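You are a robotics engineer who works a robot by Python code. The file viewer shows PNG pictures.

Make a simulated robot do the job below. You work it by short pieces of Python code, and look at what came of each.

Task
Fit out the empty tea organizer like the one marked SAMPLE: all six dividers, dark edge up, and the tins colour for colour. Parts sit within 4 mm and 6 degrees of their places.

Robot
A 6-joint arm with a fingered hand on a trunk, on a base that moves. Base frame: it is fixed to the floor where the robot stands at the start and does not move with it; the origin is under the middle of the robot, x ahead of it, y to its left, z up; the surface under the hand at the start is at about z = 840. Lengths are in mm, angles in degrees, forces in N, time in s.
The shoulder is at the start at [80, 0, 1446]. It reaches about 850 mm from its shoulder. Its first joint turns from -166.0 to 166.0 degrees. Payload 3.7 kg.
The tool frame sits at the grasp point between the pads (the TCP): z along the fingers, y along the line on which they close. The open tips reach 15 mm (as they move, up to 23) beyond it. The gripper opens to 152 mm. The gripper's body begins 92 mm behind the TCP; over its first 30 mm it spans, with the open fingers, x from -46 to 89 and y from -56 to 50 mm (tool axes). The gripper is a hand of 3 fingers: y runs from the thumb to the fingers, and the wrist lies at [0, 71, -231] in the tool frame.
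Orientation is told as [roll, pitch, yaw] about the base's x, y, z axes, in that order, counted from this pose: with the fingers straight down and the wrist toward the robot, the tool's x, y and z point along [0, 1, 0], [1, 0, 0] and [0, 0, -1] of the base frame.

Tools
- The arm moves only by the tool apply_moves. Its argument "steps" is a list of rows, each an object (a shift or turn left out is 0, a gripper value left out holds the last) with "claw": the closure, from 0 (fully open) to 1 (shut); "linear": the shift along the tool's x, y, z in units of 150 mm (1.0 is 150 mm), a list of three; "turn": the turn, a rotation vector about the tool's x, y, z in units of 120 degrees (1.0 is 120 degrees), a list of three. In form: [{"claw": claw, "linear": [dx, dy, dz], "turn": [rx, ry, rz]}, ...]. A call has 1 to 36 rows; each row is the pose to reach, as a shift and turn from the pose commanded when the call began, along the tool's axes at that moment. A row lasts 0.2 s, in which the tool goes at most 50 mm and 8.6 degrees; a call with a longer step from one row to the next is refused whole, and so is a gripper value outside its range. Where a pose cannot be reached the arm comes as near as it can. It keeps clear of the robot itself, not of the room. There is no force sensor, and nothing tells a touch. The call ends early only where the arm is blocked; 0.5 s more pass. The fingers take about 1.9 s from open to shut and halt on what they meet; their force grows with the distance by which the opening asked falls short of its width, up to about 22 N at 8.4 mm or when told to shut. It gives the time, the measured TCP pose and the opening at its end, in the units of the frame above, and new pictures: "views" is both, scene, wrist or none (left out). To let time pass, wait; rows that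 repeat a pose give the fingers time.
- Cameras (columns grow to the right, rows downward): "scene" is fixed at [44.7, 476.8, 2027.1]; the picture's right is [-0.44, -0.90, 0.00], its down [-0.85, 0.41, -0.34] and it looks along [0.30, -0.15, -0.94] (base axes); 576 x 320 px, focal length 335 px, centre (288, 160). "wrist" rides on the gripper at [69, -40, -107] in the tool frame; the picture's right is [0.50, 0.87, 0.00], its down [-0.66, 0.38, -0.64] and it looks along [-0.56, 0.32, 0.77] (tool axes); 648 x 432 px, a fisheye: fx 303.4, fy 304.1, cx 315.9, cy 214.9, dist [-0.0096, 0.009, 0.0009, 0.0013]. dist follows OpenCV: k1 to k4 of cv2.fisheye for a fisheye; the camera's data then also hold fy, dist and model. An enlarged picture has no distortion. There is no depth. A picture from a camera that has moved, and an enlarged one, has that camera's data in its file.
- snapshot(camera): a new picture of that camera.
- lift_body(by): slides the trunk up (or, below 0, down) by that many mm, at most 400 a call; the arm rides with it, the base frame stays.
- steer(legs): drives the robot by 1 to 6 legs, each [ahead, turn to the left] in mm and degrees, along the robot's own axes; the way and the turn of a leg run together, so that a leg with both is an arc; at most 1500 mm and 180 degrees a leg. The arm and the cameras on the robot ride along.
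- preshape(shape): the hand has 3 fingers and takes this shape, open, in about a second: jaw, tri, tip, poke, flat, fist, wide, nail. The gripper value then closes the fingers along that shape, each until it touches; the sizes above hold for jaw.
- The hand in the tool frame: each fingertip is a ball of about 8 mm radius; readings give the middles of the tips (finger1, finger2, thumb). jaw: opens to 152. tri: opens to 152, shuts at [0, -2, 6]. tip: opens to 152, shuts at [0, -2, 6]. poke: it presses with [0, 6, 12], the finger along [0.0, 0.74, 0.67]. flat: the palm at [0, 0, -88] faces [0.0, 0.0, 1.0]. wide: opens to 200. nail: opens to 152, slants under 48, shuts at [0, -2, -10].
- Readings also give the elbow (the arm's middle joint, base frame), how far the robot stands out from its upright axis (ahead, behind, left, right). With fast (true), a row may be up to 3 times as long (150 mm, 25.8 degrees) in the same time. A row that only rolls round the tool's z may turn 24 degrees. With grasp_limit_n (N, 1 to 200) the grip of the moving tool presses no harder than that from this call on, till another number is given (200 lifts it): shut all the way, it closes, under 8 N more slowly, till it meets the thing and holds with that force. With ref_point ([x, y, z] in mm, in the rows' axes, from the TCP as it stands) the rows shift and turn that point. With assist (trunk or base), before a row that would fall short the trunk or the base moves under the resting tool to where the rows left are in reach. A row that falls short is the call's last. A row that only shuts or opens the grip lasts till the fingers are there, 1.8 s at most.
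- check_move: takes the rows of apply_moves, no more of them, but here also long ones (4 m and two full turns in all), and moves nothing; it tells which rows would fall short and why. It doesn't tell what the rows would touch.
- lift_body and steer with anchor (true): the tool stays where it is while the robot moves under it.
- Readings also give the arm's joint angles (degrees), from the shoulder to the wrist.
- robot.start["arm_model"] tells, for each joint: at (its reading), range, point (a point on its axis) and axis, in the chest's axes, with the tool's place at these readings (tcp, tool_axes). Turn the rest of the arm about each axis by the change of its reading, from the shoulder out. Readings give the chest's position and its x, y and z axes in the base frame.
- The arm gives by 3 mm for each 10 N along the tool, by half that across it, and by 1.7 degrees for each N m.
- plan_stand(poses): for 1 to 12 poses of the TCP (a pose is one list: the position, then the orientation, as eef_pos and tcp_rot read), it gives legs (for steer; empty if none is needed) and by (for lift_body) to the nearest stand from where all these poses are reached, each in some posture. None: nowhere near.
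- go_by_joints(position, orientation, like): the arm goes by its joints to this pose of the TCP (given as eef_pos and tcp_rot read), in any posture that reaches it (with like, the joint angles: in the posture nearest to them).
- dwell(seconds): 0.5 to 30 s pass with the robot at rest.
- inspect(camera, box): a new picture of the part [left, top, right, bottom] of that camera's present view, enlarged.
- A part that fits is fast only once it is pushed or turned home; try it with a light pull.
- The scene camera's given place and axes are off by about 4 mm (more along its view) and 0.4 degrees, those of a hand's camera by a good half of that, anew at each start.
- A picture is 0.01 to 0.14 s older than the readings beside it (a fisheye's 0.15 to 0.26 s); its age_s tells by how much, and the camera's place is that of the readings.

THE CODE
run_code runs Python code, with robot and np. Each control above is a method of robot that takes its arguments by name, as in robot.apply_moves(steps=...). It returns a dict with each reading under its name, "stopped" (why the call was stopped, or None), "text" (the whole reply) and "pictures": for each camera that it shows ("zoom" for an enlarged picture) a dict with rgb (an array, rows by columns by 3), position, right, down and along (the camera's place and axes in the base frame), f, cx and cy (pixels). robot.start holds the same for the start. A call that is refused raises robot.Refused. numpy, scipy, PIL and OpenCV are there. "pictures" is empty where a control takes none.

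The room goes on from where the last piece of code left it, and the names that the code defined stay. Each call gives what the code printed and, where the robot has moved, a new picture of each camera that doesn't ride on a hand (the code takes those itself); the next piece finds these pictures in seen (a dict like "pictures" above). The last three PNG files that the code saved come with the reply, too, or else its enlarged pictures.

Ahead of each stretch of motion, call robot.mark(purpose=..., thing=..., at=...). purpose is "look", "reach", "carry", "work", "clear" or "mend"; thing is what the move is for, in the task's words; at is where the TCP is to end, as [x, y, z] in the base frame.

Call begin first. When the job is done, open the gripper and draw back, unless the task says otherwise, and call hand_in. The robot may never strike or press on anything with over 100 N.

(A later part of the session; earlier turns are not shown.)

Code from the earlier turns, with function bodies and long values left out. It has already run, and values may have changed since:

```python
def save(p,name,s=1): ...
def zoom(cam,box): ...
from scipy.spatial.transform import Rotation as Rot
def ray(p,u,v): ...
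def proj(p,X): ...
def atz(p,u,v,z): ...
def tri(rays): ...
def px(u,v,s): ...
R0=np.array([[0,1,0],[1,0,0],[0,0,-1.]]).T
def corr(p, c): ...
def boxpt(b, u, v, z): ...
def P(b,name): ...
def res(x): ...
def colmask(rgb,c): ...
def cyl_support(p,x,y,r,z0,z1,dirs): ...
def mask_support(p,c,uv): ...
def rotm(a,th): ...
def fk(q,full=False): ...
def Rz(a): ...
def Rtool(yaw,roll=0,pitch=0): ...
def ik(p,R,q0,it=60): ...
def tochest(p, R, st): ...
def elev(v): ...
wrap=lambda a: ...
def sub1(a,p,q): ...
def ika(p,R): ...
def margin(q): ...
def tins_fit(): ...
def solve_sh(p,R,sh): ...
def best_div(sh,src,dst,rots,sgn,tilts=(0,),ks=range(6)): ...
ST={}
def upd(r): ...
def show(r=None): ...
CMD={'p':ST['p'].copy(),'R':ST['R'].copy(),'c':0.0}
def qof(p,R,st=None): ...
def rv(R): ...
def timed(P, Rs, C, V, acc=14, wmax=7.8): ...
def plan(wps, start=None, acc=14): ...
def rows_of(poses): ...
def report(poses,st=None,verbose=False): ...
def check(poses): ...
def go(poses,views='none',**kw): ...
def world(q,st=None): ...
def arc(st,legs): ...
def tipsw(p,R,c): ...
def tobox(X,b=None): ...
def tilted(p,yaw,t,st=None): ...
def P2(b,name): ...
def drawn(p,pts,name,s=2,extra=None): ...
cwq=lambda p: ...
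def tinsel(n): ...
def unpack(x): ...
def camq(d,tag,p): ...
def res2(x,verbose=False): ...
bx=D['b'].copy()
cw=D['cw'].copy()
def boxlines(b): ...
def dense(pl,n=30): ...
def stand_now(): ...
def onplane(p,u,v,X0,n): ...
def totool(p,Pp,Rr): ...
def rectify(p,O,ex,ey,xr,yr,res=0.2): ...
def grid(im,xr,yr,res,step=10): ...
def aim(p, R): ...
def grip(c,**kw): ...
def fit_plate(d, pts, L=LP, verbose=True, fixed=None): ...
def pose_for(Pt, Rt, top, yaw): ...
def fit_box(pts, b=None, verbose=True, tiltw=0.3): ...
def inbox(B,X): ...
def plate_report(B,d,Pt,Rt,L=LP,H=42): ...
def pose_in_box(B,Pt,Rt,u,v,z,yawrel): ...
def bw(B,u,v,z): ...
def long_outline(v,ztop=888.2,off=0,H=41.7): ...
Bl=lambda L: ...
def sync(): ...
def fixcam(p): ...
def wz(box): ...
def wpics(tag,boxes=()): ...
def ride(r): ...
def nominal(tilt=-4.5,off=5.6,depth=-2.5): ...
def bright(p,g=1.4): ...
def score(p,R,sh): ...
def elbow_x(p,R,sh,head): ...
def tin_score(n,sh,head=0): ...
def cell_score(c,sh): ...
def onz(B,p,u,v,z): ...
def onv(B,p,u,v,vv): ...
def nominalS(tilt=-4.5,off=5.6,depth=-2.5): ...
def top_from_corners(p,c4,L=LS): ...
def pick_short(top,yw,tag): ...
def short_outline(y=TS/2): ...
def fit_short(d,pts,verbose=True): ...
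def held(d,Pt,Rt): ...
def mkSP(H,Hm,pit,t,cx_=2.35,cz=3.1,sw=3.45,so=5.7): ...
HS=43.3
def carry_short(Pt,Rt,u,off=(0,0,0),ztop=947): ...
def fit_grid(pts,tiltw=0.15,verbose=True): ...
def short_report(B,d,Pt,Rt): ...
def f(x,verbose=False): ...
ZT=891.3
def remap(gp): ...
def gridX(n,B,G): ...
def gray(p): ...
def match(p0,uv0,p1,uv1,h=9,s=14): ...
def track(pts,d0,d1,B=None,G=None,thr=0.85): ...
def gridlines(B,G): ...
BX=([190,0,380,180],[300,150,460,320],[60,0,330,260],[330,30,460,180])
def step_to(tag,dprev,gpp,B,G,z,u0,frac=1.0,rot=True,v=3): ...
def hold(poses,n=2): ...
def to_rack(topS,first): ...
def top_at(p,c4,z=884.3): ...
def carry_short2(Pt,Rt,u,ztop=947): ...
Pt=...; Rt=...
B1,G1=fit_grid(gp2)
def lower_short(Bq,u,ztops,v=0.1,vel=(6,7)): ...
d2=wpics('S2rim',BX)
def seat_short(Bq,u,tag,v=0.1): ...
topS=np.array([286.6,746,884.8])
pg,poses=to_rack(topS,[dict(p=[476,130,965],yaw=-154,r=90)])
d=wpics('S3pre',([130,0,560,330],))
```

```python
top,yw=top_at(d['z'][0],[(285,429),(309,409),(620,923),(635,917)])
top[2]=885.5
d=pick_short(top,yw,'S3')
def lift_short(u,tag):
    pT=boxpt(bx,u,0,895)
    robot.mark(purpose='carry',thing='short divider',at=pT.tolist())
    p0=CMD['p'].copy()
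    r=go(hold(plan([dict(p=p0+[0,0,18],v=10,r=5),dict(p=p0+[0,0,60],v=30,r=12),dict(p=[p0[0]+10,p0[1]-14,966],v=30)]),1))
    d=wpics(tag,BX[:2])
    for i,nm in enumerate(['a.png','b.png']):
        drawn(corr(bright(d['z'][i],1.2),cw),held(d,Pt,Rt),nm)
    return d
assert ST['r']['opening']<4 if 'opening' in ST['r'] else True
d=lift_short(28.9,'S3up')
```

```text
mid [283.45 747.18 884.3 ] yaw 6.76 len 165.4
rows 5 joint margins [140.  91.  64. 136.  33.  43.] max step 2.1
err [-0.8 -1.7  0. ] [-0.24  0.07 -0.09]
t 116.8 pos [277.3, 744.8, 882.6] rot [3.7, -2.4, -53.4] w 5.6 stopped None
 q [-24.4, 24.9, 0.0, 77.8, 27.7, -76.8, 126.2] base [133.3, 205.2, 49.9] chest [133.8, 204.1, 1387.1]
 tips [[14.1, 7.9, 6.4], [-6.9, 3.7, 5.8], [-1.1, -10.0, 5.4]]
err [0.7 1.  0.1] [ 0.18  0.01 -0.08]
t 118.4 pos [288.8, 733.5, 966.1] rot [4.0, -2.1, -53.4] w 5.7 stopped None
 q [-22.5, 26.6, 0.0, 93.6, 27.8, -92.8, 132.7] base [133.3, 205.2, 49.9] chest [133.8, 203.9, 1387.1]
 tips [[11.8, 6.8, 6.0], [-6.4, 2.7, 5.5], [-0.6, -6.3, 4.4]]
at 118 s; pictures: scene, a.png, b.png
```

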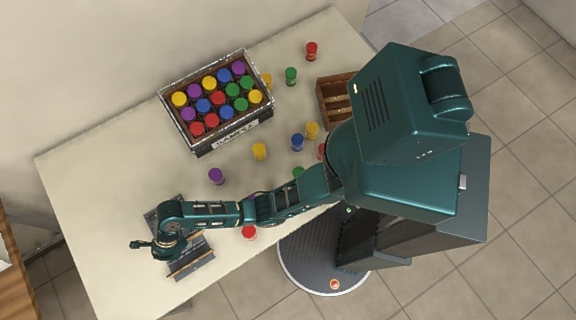

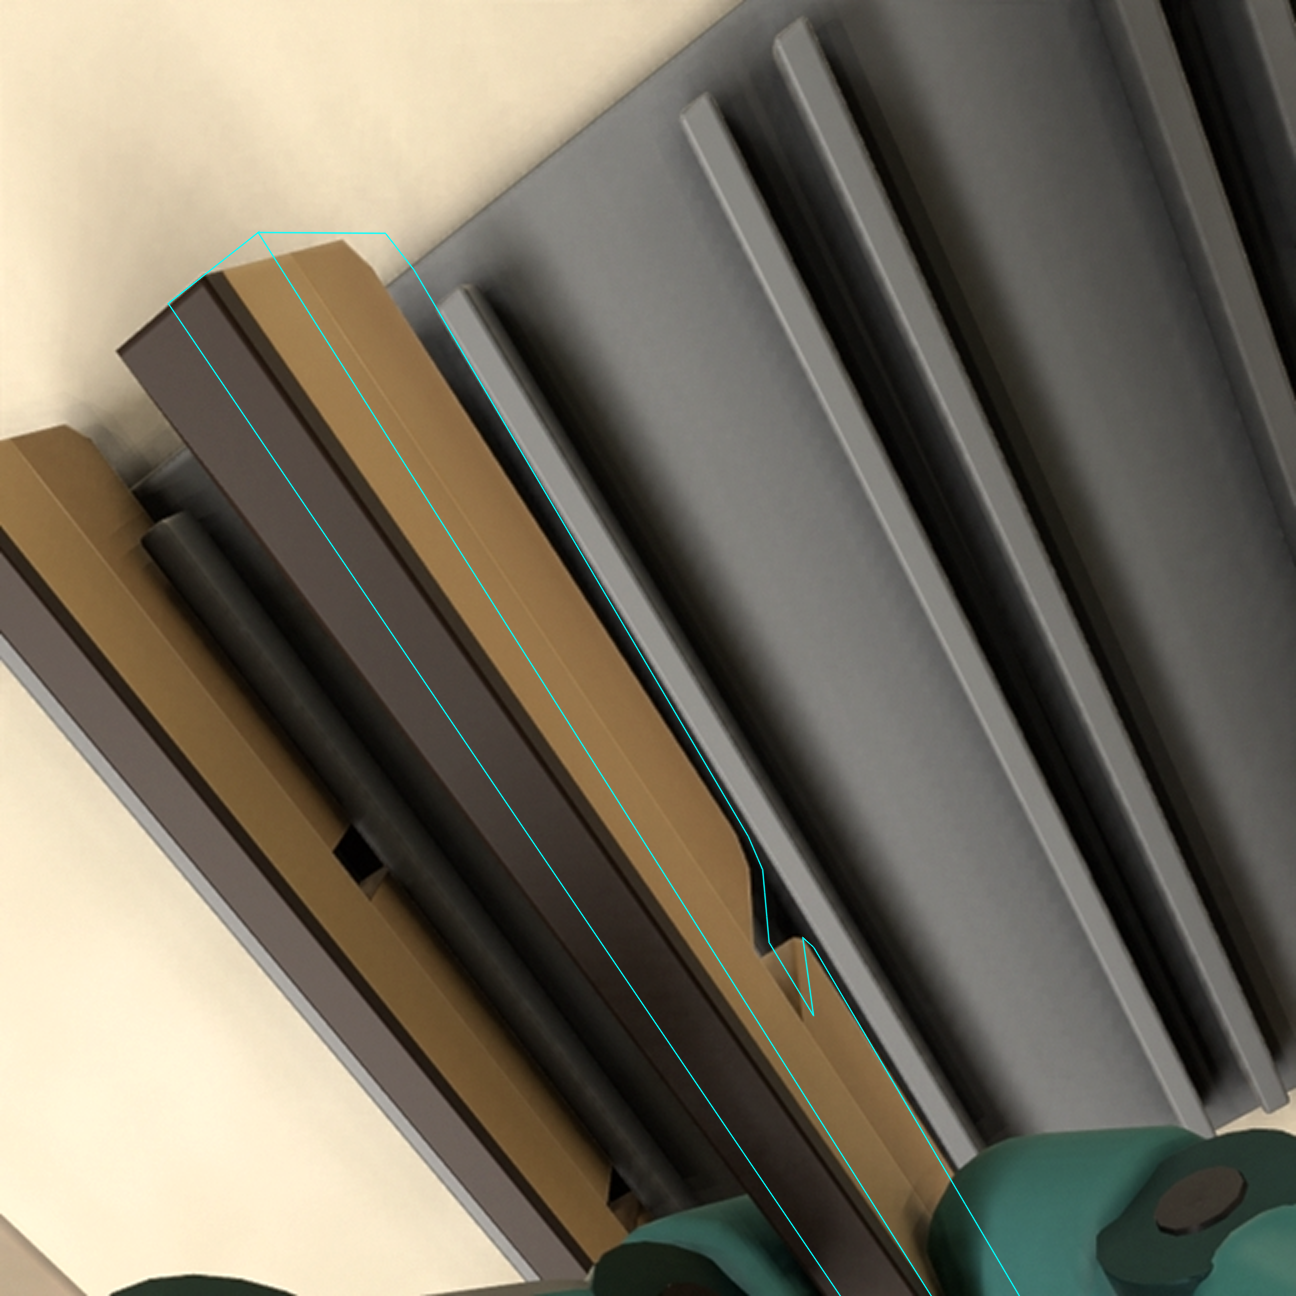

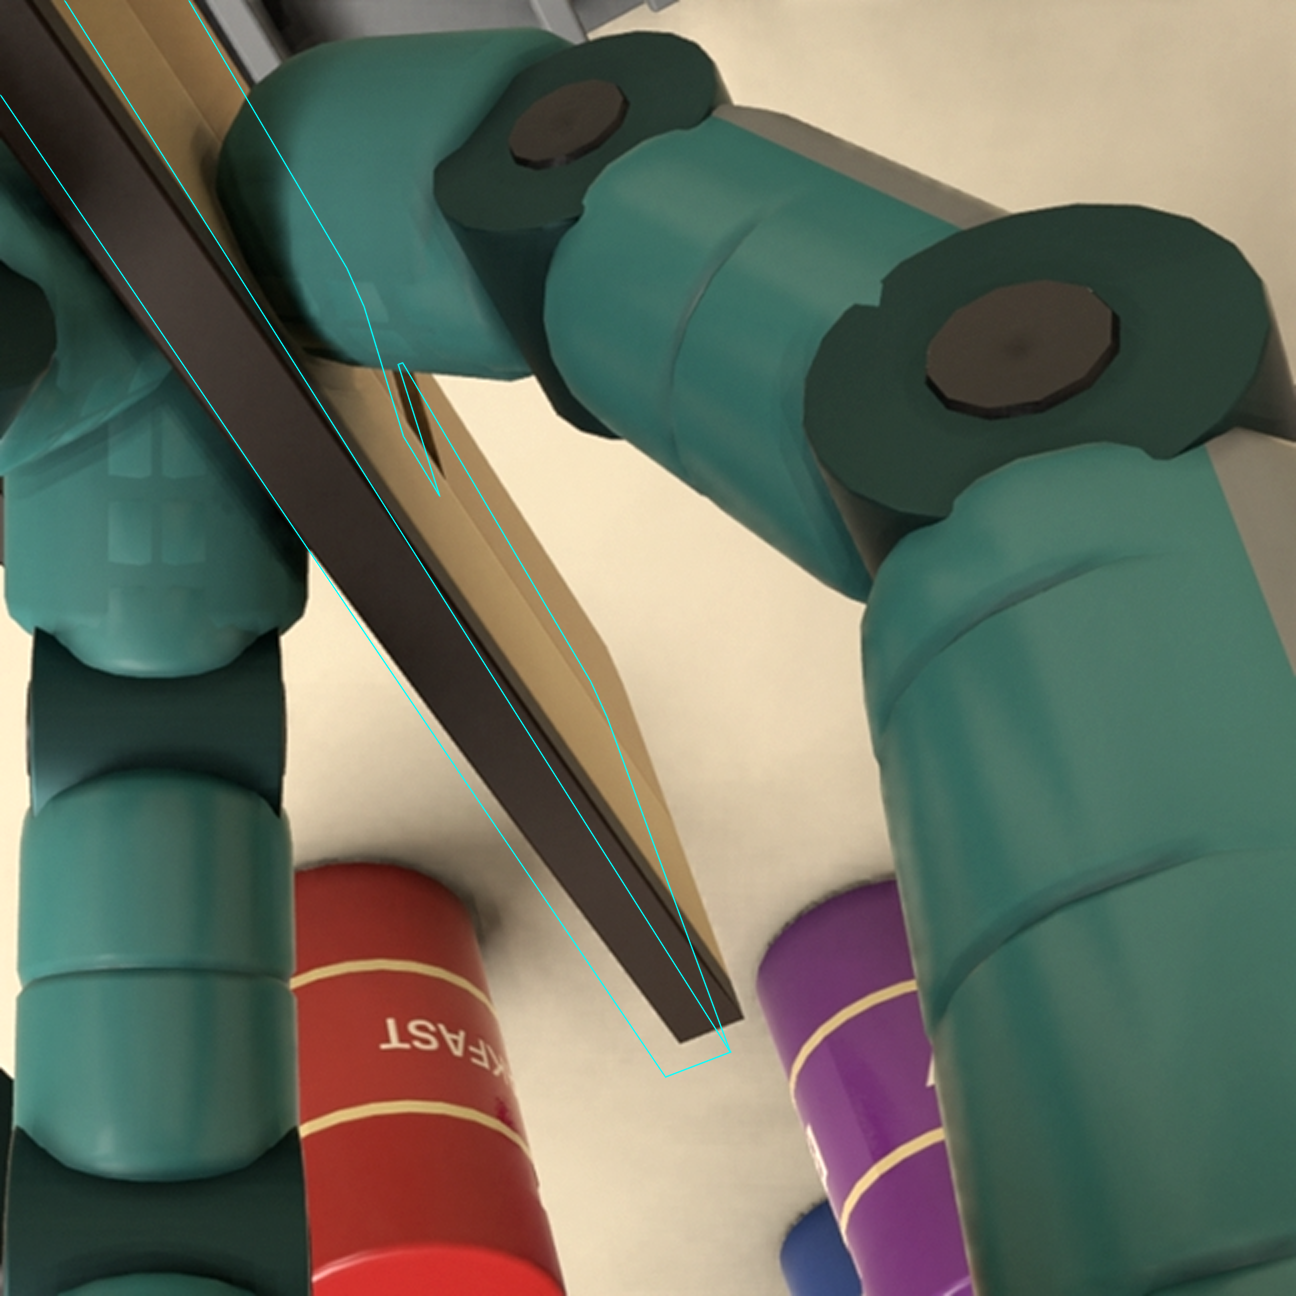

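```python
za,zb=d['z']
Pt,Rt=fit_short(d,[(za,'n-',116,351),(za,'n+',208,274),(za,'nce',344,240),(za,'ncb',375,270),(za,'ns_c',802,1020),(za,'ns_b2',808,943),(zb,'f-',680,1043),(zb,'f+',745,1019),(zb,'fcb',609,648),(zb,'fs_c',444,476)])
B,G=B1,G1
def carry_short2(Pt,Rt,u,ztop=947,via=(476,190,972),yv=-144):
    pT,RT=pose_in_box(B,Pt,Rt,u,0.1,ztop,-90)
    print(pT,Rot.from_matrix(RT@R0.T).as_euler('xyz',degrees=True))
    poses=hold(plan([dict(p=[462,480,972],R=Rtool(-97,2,-1),r=110),dict(p=via,R=Rtool(yv,2,-1),r=90),dict(p=pT+[0,0,34],R=RT,r=20),dict(p=pT,R=RT,v=14)]))
    report(poses)
    zb_=[]
    for p,R,c in poses:
        o=p+R@Pt; Rw=R@Rt; zb_.append(min((o+Rw@[82.5,0,-HS])[2],(o+Rw@[-82.5,0,-HS])[2]))
    print(np.round(zb_))
    for p,R,c in poses[-11:-2]:
        o=p+R@Pt; Rw=R@Rt; print(tobox([o+Rw@[82.5,0,-HS],o+Rw@[-82.5,0,-HS]]).round(0).tolist())
    check(poses+[(pT-[0,0,50],RT,1.0)]); return poses
poses=carry_short2(Pt,Rt,28.9)
```

```text
plate in hand [-0.62  7.2   3.24] [-4.03  2.45  0.53] res [ 1.2 -0.2 -1.2  0.8  0.9 -0.2 -0.4 -0.   0.1 -0.8 -2.3 -1.8  0.3  0.4  0.  -0.1 -0.7 -0.1  0.7  0.8] sd [0.08 0.11 0.19 0.21 0.14 0.07]
[542.82 -38.93 942.57] [   2.26   -4.01 -165.26]
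rows 24 joint margins [ 68.  65.  11. 129.   7.  30.] max step 9.4
[923. 924. 924. 925. 926. 927. 928. 928. 928. 929. 929. 929. 929. 929. 930. 931. 933. 934. 936. 930. 912. 903. 903. 903.]
[[218.0, -195.0, 929.0], [289.0, -46.0, 936.0]]
[[184.0, -180.0, 930.0], [240.0, -25.0, 936.0]]
[[150.0, -161.0, 931.0], [192.0, -2.0, 936.0]]
[[116.0, -140.0, 933.0], [147.0, 22.0, 937.0]]
[[83.0, -118.0, 934.0], [102.0, 45.0, 937.0]]
[[51.0, -97.0, 936.0], [59.0, 67.0, 937.0]]
[[29.0, -83.0, 930.0], [30.0, 82.0, 930.0]]
[[27.0, -81.0, 912.0], [27.0, 84.0, 913.0]]
[[27.0, -81.0, 903.0], [27.0, 84.0, 903.0]]
every row is in reach
fingertips at the last pose, as now bent (base frame): [[538.0, -53.0, 888.0], [538.0, -34.0, 888.0], [548.0, -38.0, 888.0]]
at 118 s; pictures: scene
```

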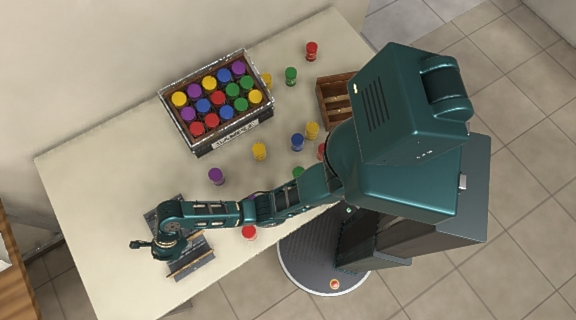

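```python
r=go(poses)
d1=wpics('S3over',list(BX)+[[300,0,500,200]])
short_report(B,d1,Pt,Rt)
for i,nm in zip([0,1,4],['a.png','b.png','c.png']):
    drawn(corr(bright(d1['z'][i]),cw),held(d1,Pt,Rt)+gridlines(B,G),nm)
```

```text
err [-1.2 -1.  -0.5] [0.04 0.1  0.15]
t 123.3 pos [541.6, -39.9, 942.1] rot [2.2, -4.1, -165.1] w 5.7 stopped None
 q [95.8, 26.3, 0.0, 89.3, 29.9, -93.9, 126.2] base [133.3, 205.2, 49.9] chest [133.4, 203.7, 1386.9]
 tips [[10.5, 7.3, 6.4], [-6.4, 2.7, 5.5], [-0.6, -6.3, 4.4]]
top back u,v,z [ 28.9  82.6 947. ]
top front u,v,z [ 28.9 -82.4 947. ]
bot back u,v,z [ 28.9  82.6 903.7]
bot front u,v,z [ 28.9 -82.4 903.7]
at 123 s; pictures: scene, a.png, b.png, c.png
```

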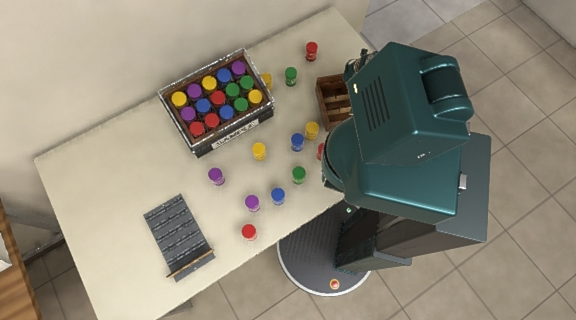

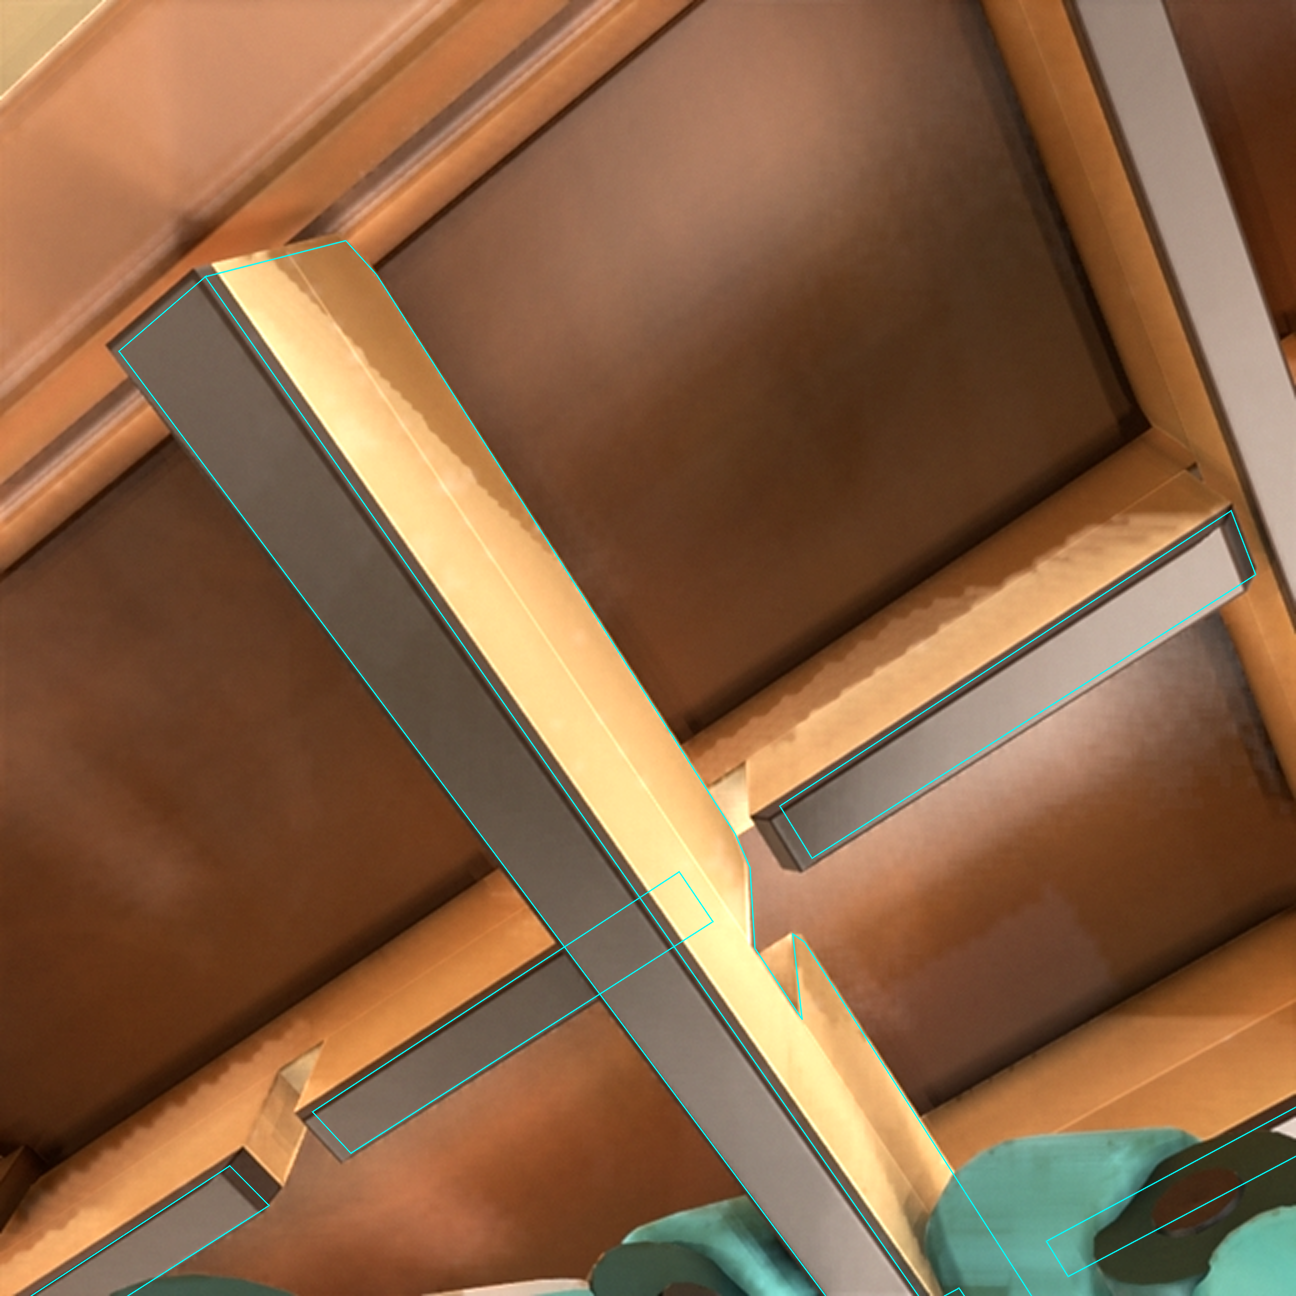

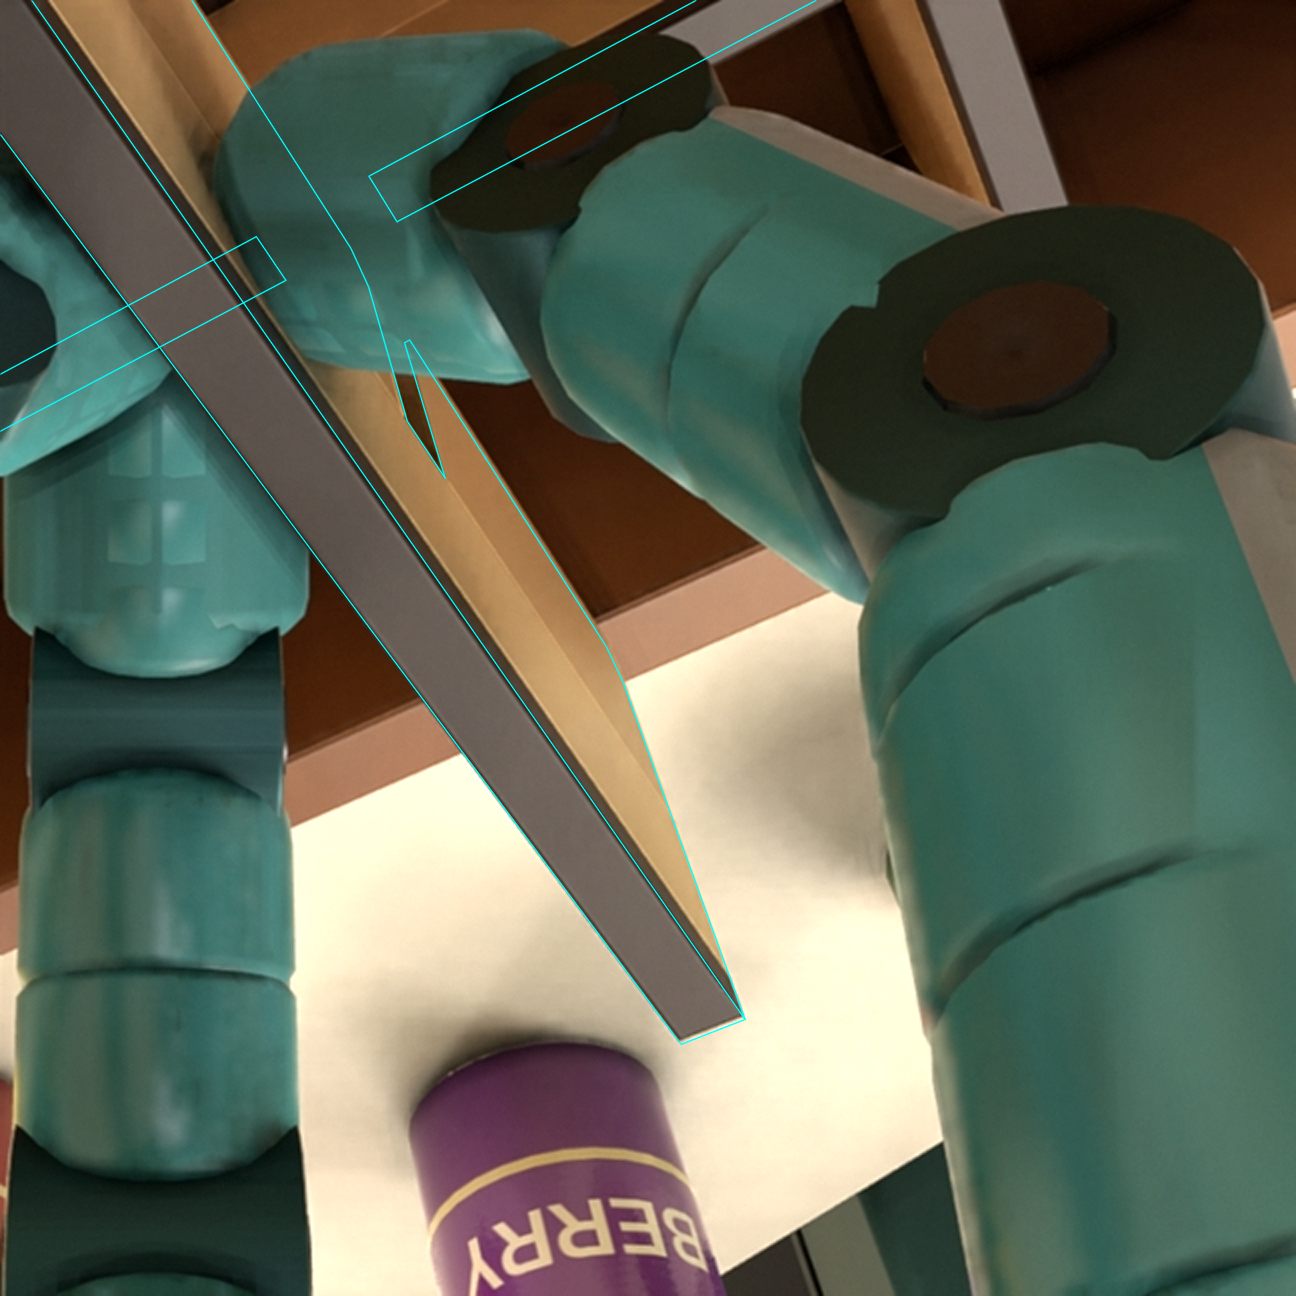

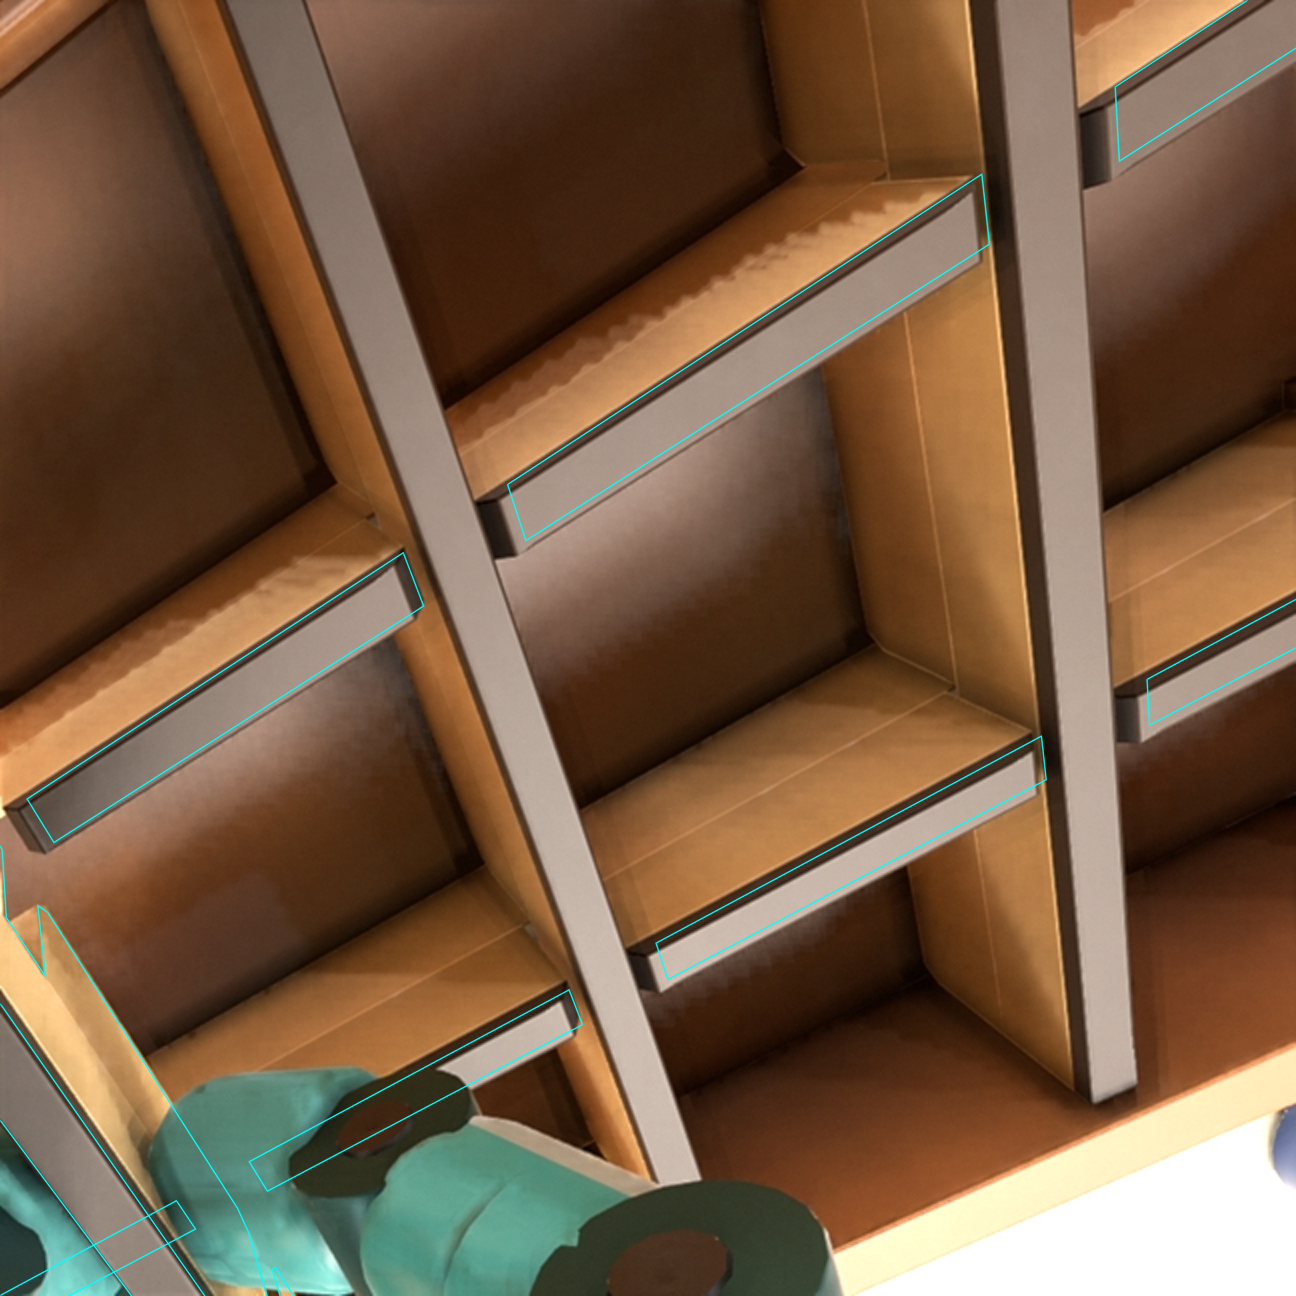

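```python
za,zb,zc,zd,z5=d1['z']
Pt,Rt=fit_short(d1,[(za,'n-',107,345),(za,'n+',199,266),(za,'nce',340,234),(za,'ns_c',802,1018),(za,'ns_b2',805,940),(zb,'f-',679,1040),(zb,'f+',744,1016),(zb,'fcb',609,647),(zb,'fs_c',443,476)])
gp=[(za,('B',-23.15,.97),1220,526),(za,('B',-23.15,-.97),1244,589),(za,('B',23.15,.97),771,819),(za,('B',23.15,-.97),804,869),(za,('B',80.95,.97),306,1118),(za,('B',80.95,-.97),344,1160),(za,('B',92.45,.97),223,1171),(za,('B',92.45,-.97),261,1211),
(z5,('B',-34.65,.97),499,499),(z5,('B',-34.65,-.97),517,553),(z5,('B',-80.95,.97),971,193),(z5,('B',-80.95,-.97),979,261),(z5,('B',-92.45,.97),1107,107),(z5,('B',-92.45,-.97),1110,181),
(z5,('F',-23.15,.97),561,1000),(z5,('F',-23.15,-.97),573,1034),(z5,('F',-34.65,.97),648,954),(z5,('F',-34.65,-.97),660,990),(z5,('F',-80.95,.97),1031,752),(z5,('F',-80.95,-.97),1035,794),(z5,('F',-92.45,.97),1139,695),(z5,('F',-92.45,-.97),1141,740)]
B1,G1=fit_grid(gp); short_report(B1,d1,Pt,Rt)
drawn(corr(bright(zb),cw),held(d1,Pt,Rt)+gridlines(B1,G1)+[dense(np.array([bw(B1,u,v,895) for u,v in[(-141.5,-83.85),(141.5,-83.85)]]),8)],'a.png')
```

```text
plate in hand [-0.94  7.24  3.53] [-3.99  2.59  0.55] res [ 1.7 -0.1 -0.5  1.5  0.2 -0.6 -1.  -0.9 -1.8 -1.7  0.5  1.3  0.3  0.7 -1.1 -0.7  0.6 -0. ] sd [0.08 0.11 0.22 0.22 0.17 0.07]
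grid offset [ 0.33 -0.68 -0.59 -0.17 -0.   -0.12] back du,dv [-0.05 -0.5 ] front [0.05 0.51] dz 0.01 
 res [ 0.6  0.1  0.8  0.3  0.1 -1.  -0.4  0.  -0.4  0.1 -0.3 -0.3 -0.1  0.2  0.5 -0.  -0.1 -0.4  0.1  0.6  0.5 -0.2  0.3  0.6 -1.2 -0.2 -0.5 -0.4 -0.1  0.1  0.7
  0.5 -0.2  0.2 -0.3  0.3  0.7 -0.8  1.1 -0.  -0.9 -0.1 -0.5  0.1 -1.1 -0.  -0.1 -0.8  0.1  0.8  0. ]
top back u,v,z [ 27.65  83.38 947.49]
top front u,v,z [ 27.03 -81.62 946.95]
bot back u,v,z [ 27.8   83.52 904.19]
bot front u,v,z [ 27.18 -81.48 903.65]
at 123 s; pictures: a.png
```

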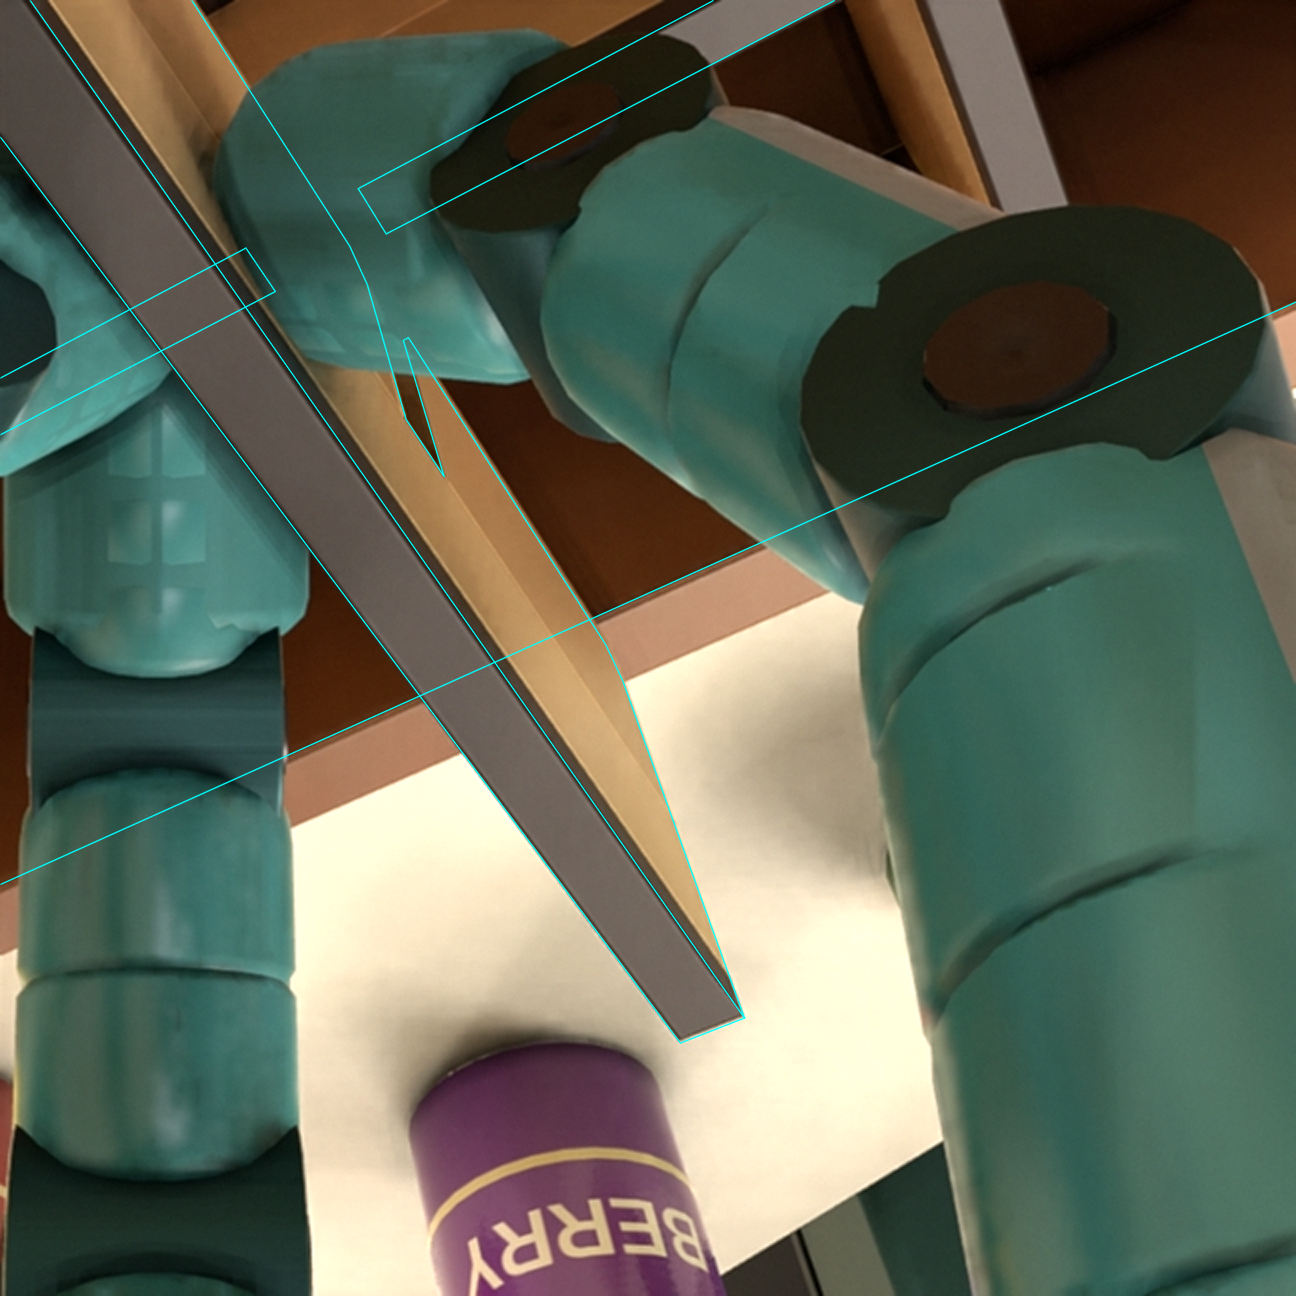

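```python
r=lower_short(B1,28.9,[942,928],v=0.0,vel=(5,6))
d2=wpics('S3rim',BX)
short_report(B1,d2,Pt,Rt)
for i,nm in enumerate(['a.png','b.png']):
    drawn(corr(bright(d2['z'][i]),cw),held(d2,Pt,Rt)+gridlines(B1,G1),nm)
```

```text
rows 6 joint margins [ 69.  91.  58. 135.  22.  45.] max step 0.9
err [-0.9 -0.5 -0.5] [ 0.28 -0.11 -0.04]
t 124.7 pos [541.5, -37.8, 922.8] rot [2.1, -4.1, -165.5] w 5.8 stopped None
 q [95.5, 24.8, 0.0, 87.4, 29.6, -90.6, 125.2] base [133.3, 205.2, 49.9] chest [133.9, 203.8, 1386.9]
 tips [[12.1, 7.2, 6.0], [-6.4, 2.7, 5.5], [-0.6, -6.3, 4.4]]
top back u,v,z [ 28.9  82.5 928. ]
top front u,v,z [ 28.9 -82.5 928. ]
bot back u,v,z [ 28.9  82.5 884.7]
bot front u,v,z [ 28.9 -82.5 884.7]
at 125 s; pictures: scene, a.png, b.png
```

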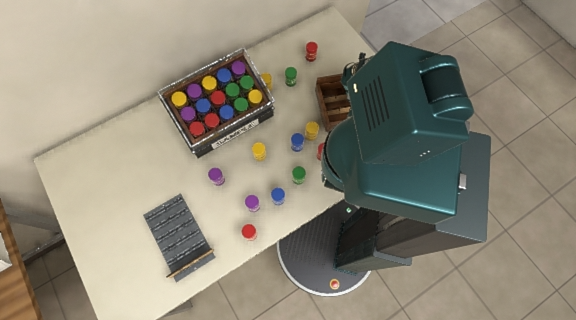

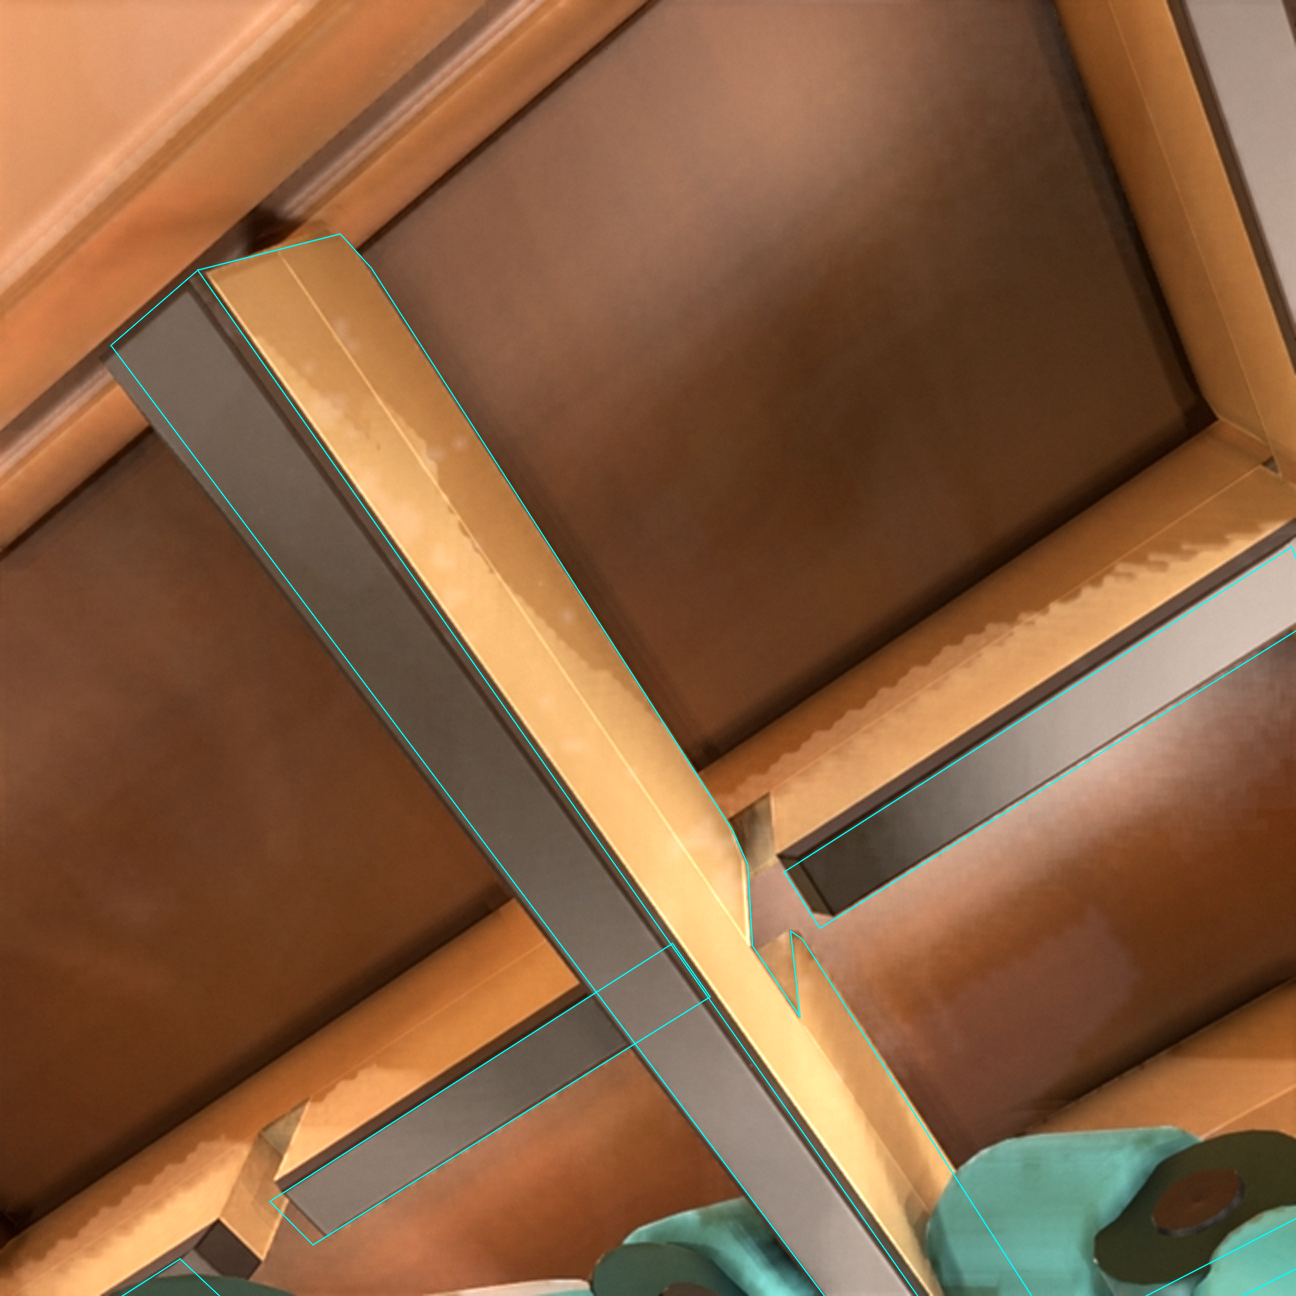

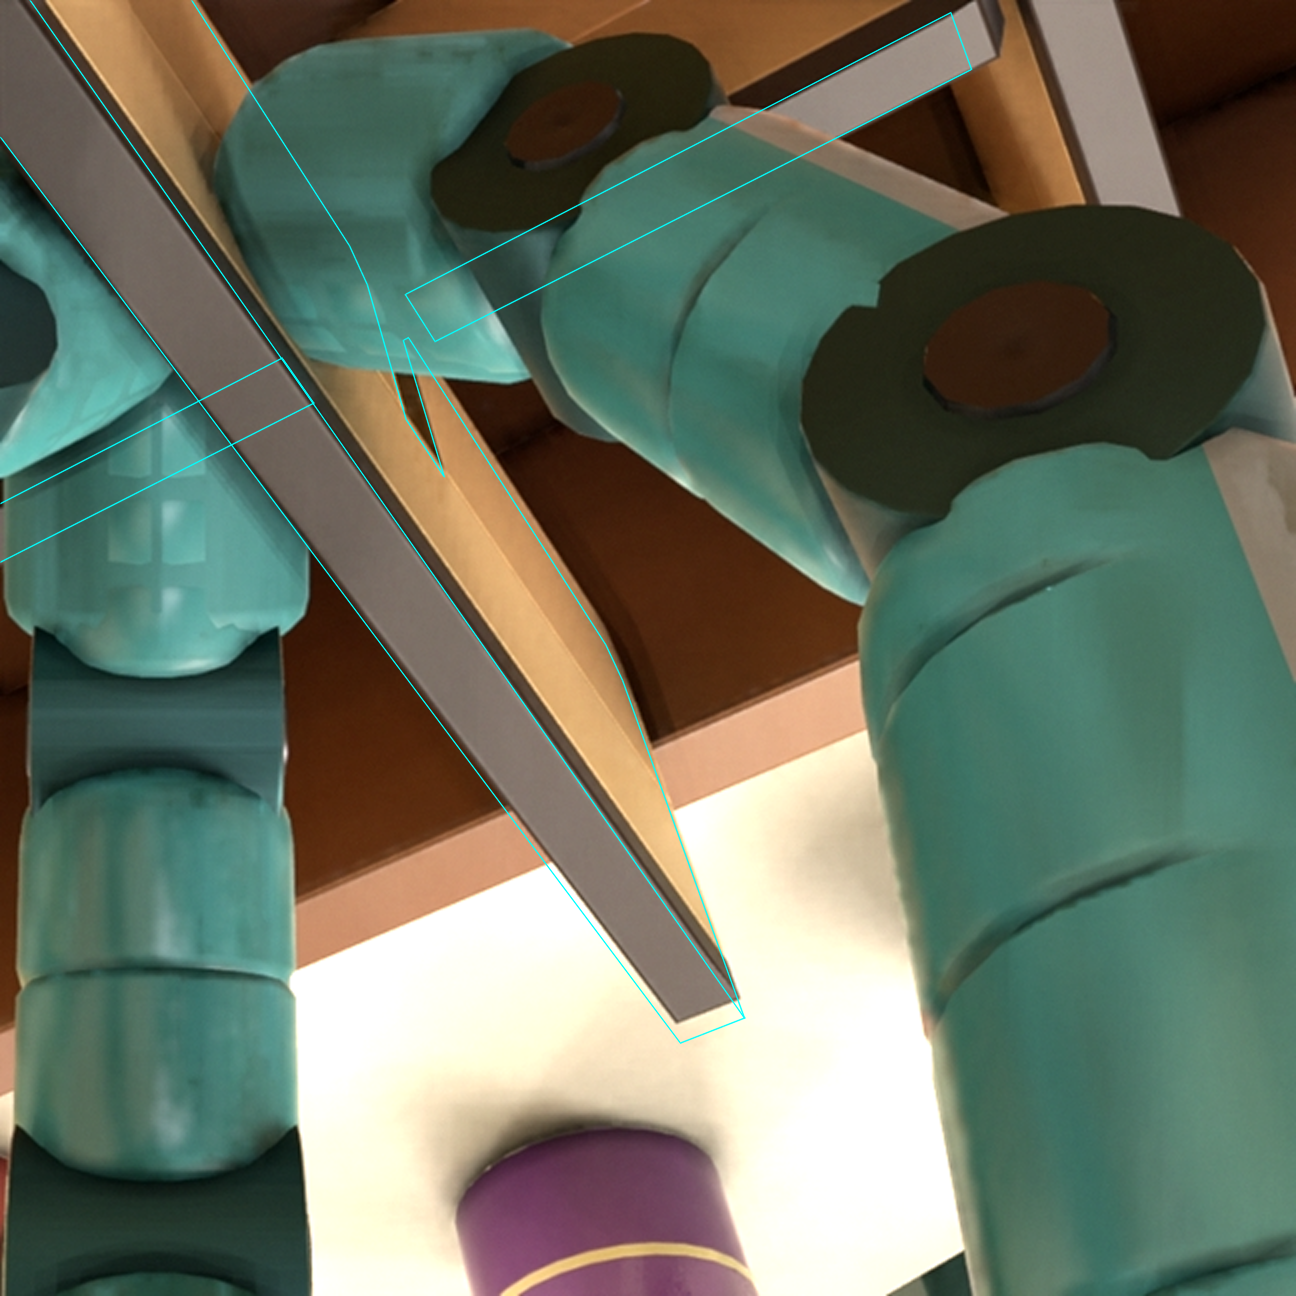

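```python
za,zb,zc,zd=d2['z']
z5=wz([300,0,500,200])
Pt2,Rt2=fit_short(d2,[(za,'n-',101,360),(za,'n+',192,281),(za,'nce',339,238),(za,'ns_c',801,1017),(za,'ns_b2',805,940),(zb,'f-',676,1023),(zb,'f+',741,999),(zb,'fcb',604,627),(zb,'fs_c',441,465)])
gp=[(za,('B',23.15,.97),800,860),(za,('B',23.15,-.97),834,914),(za,('B',80.95,.97),286,1192),(za,('B',80.95,-.97),328,1236),(za,('B',92.45,.97),195,1247),(zb,('F',-23.15,-.97),996,56)]
B2,G2=fit_grid(gp); short_report(B2,d2,Pt2,Rt2)
drawn(corr(bright(z5),cw),held(d2,Pt2,Rt2)+gridlines(B2,G2),'a.png')
```

```text
plate in hand [-0.67  6.88  2.48] [-3.49  3.24  0.8 ] res [ 2.7  0.1  0.3  1.8 -1.9 -2.1 -1.7 -1.4 -2.7 -4.   0.1  0.6 -0.4  0.2  0.9  1.   0.5 -0.1] sd [0.11 0.14 0.38 0.31 0.29 0.1 ]
grid offset [-0.53 -2.37 -1.5  -0.   -0.    0.06] back du,dv [ 0.16 -0.11] front [-0.16  0.11] dz 0.0 
 res [-0.3 -0.6  0.3  0.6 -0.3 -0.4  0.1 -0.6  0.3  1.2 -0.   0.1 -0.  -0.   0.3 -0.2 -0.3  0.2  0. ]
top back u,v,z [ 31.31  82.66 928.73]
top front u,v,z [ 30.99 -82.33 926.79]
bot back u,v,z [ 30.81  83.17 885.44]
bot front u,v,z [ 30.49 -81.82 883.5 ]
at 125 s; pictures: a.png
```

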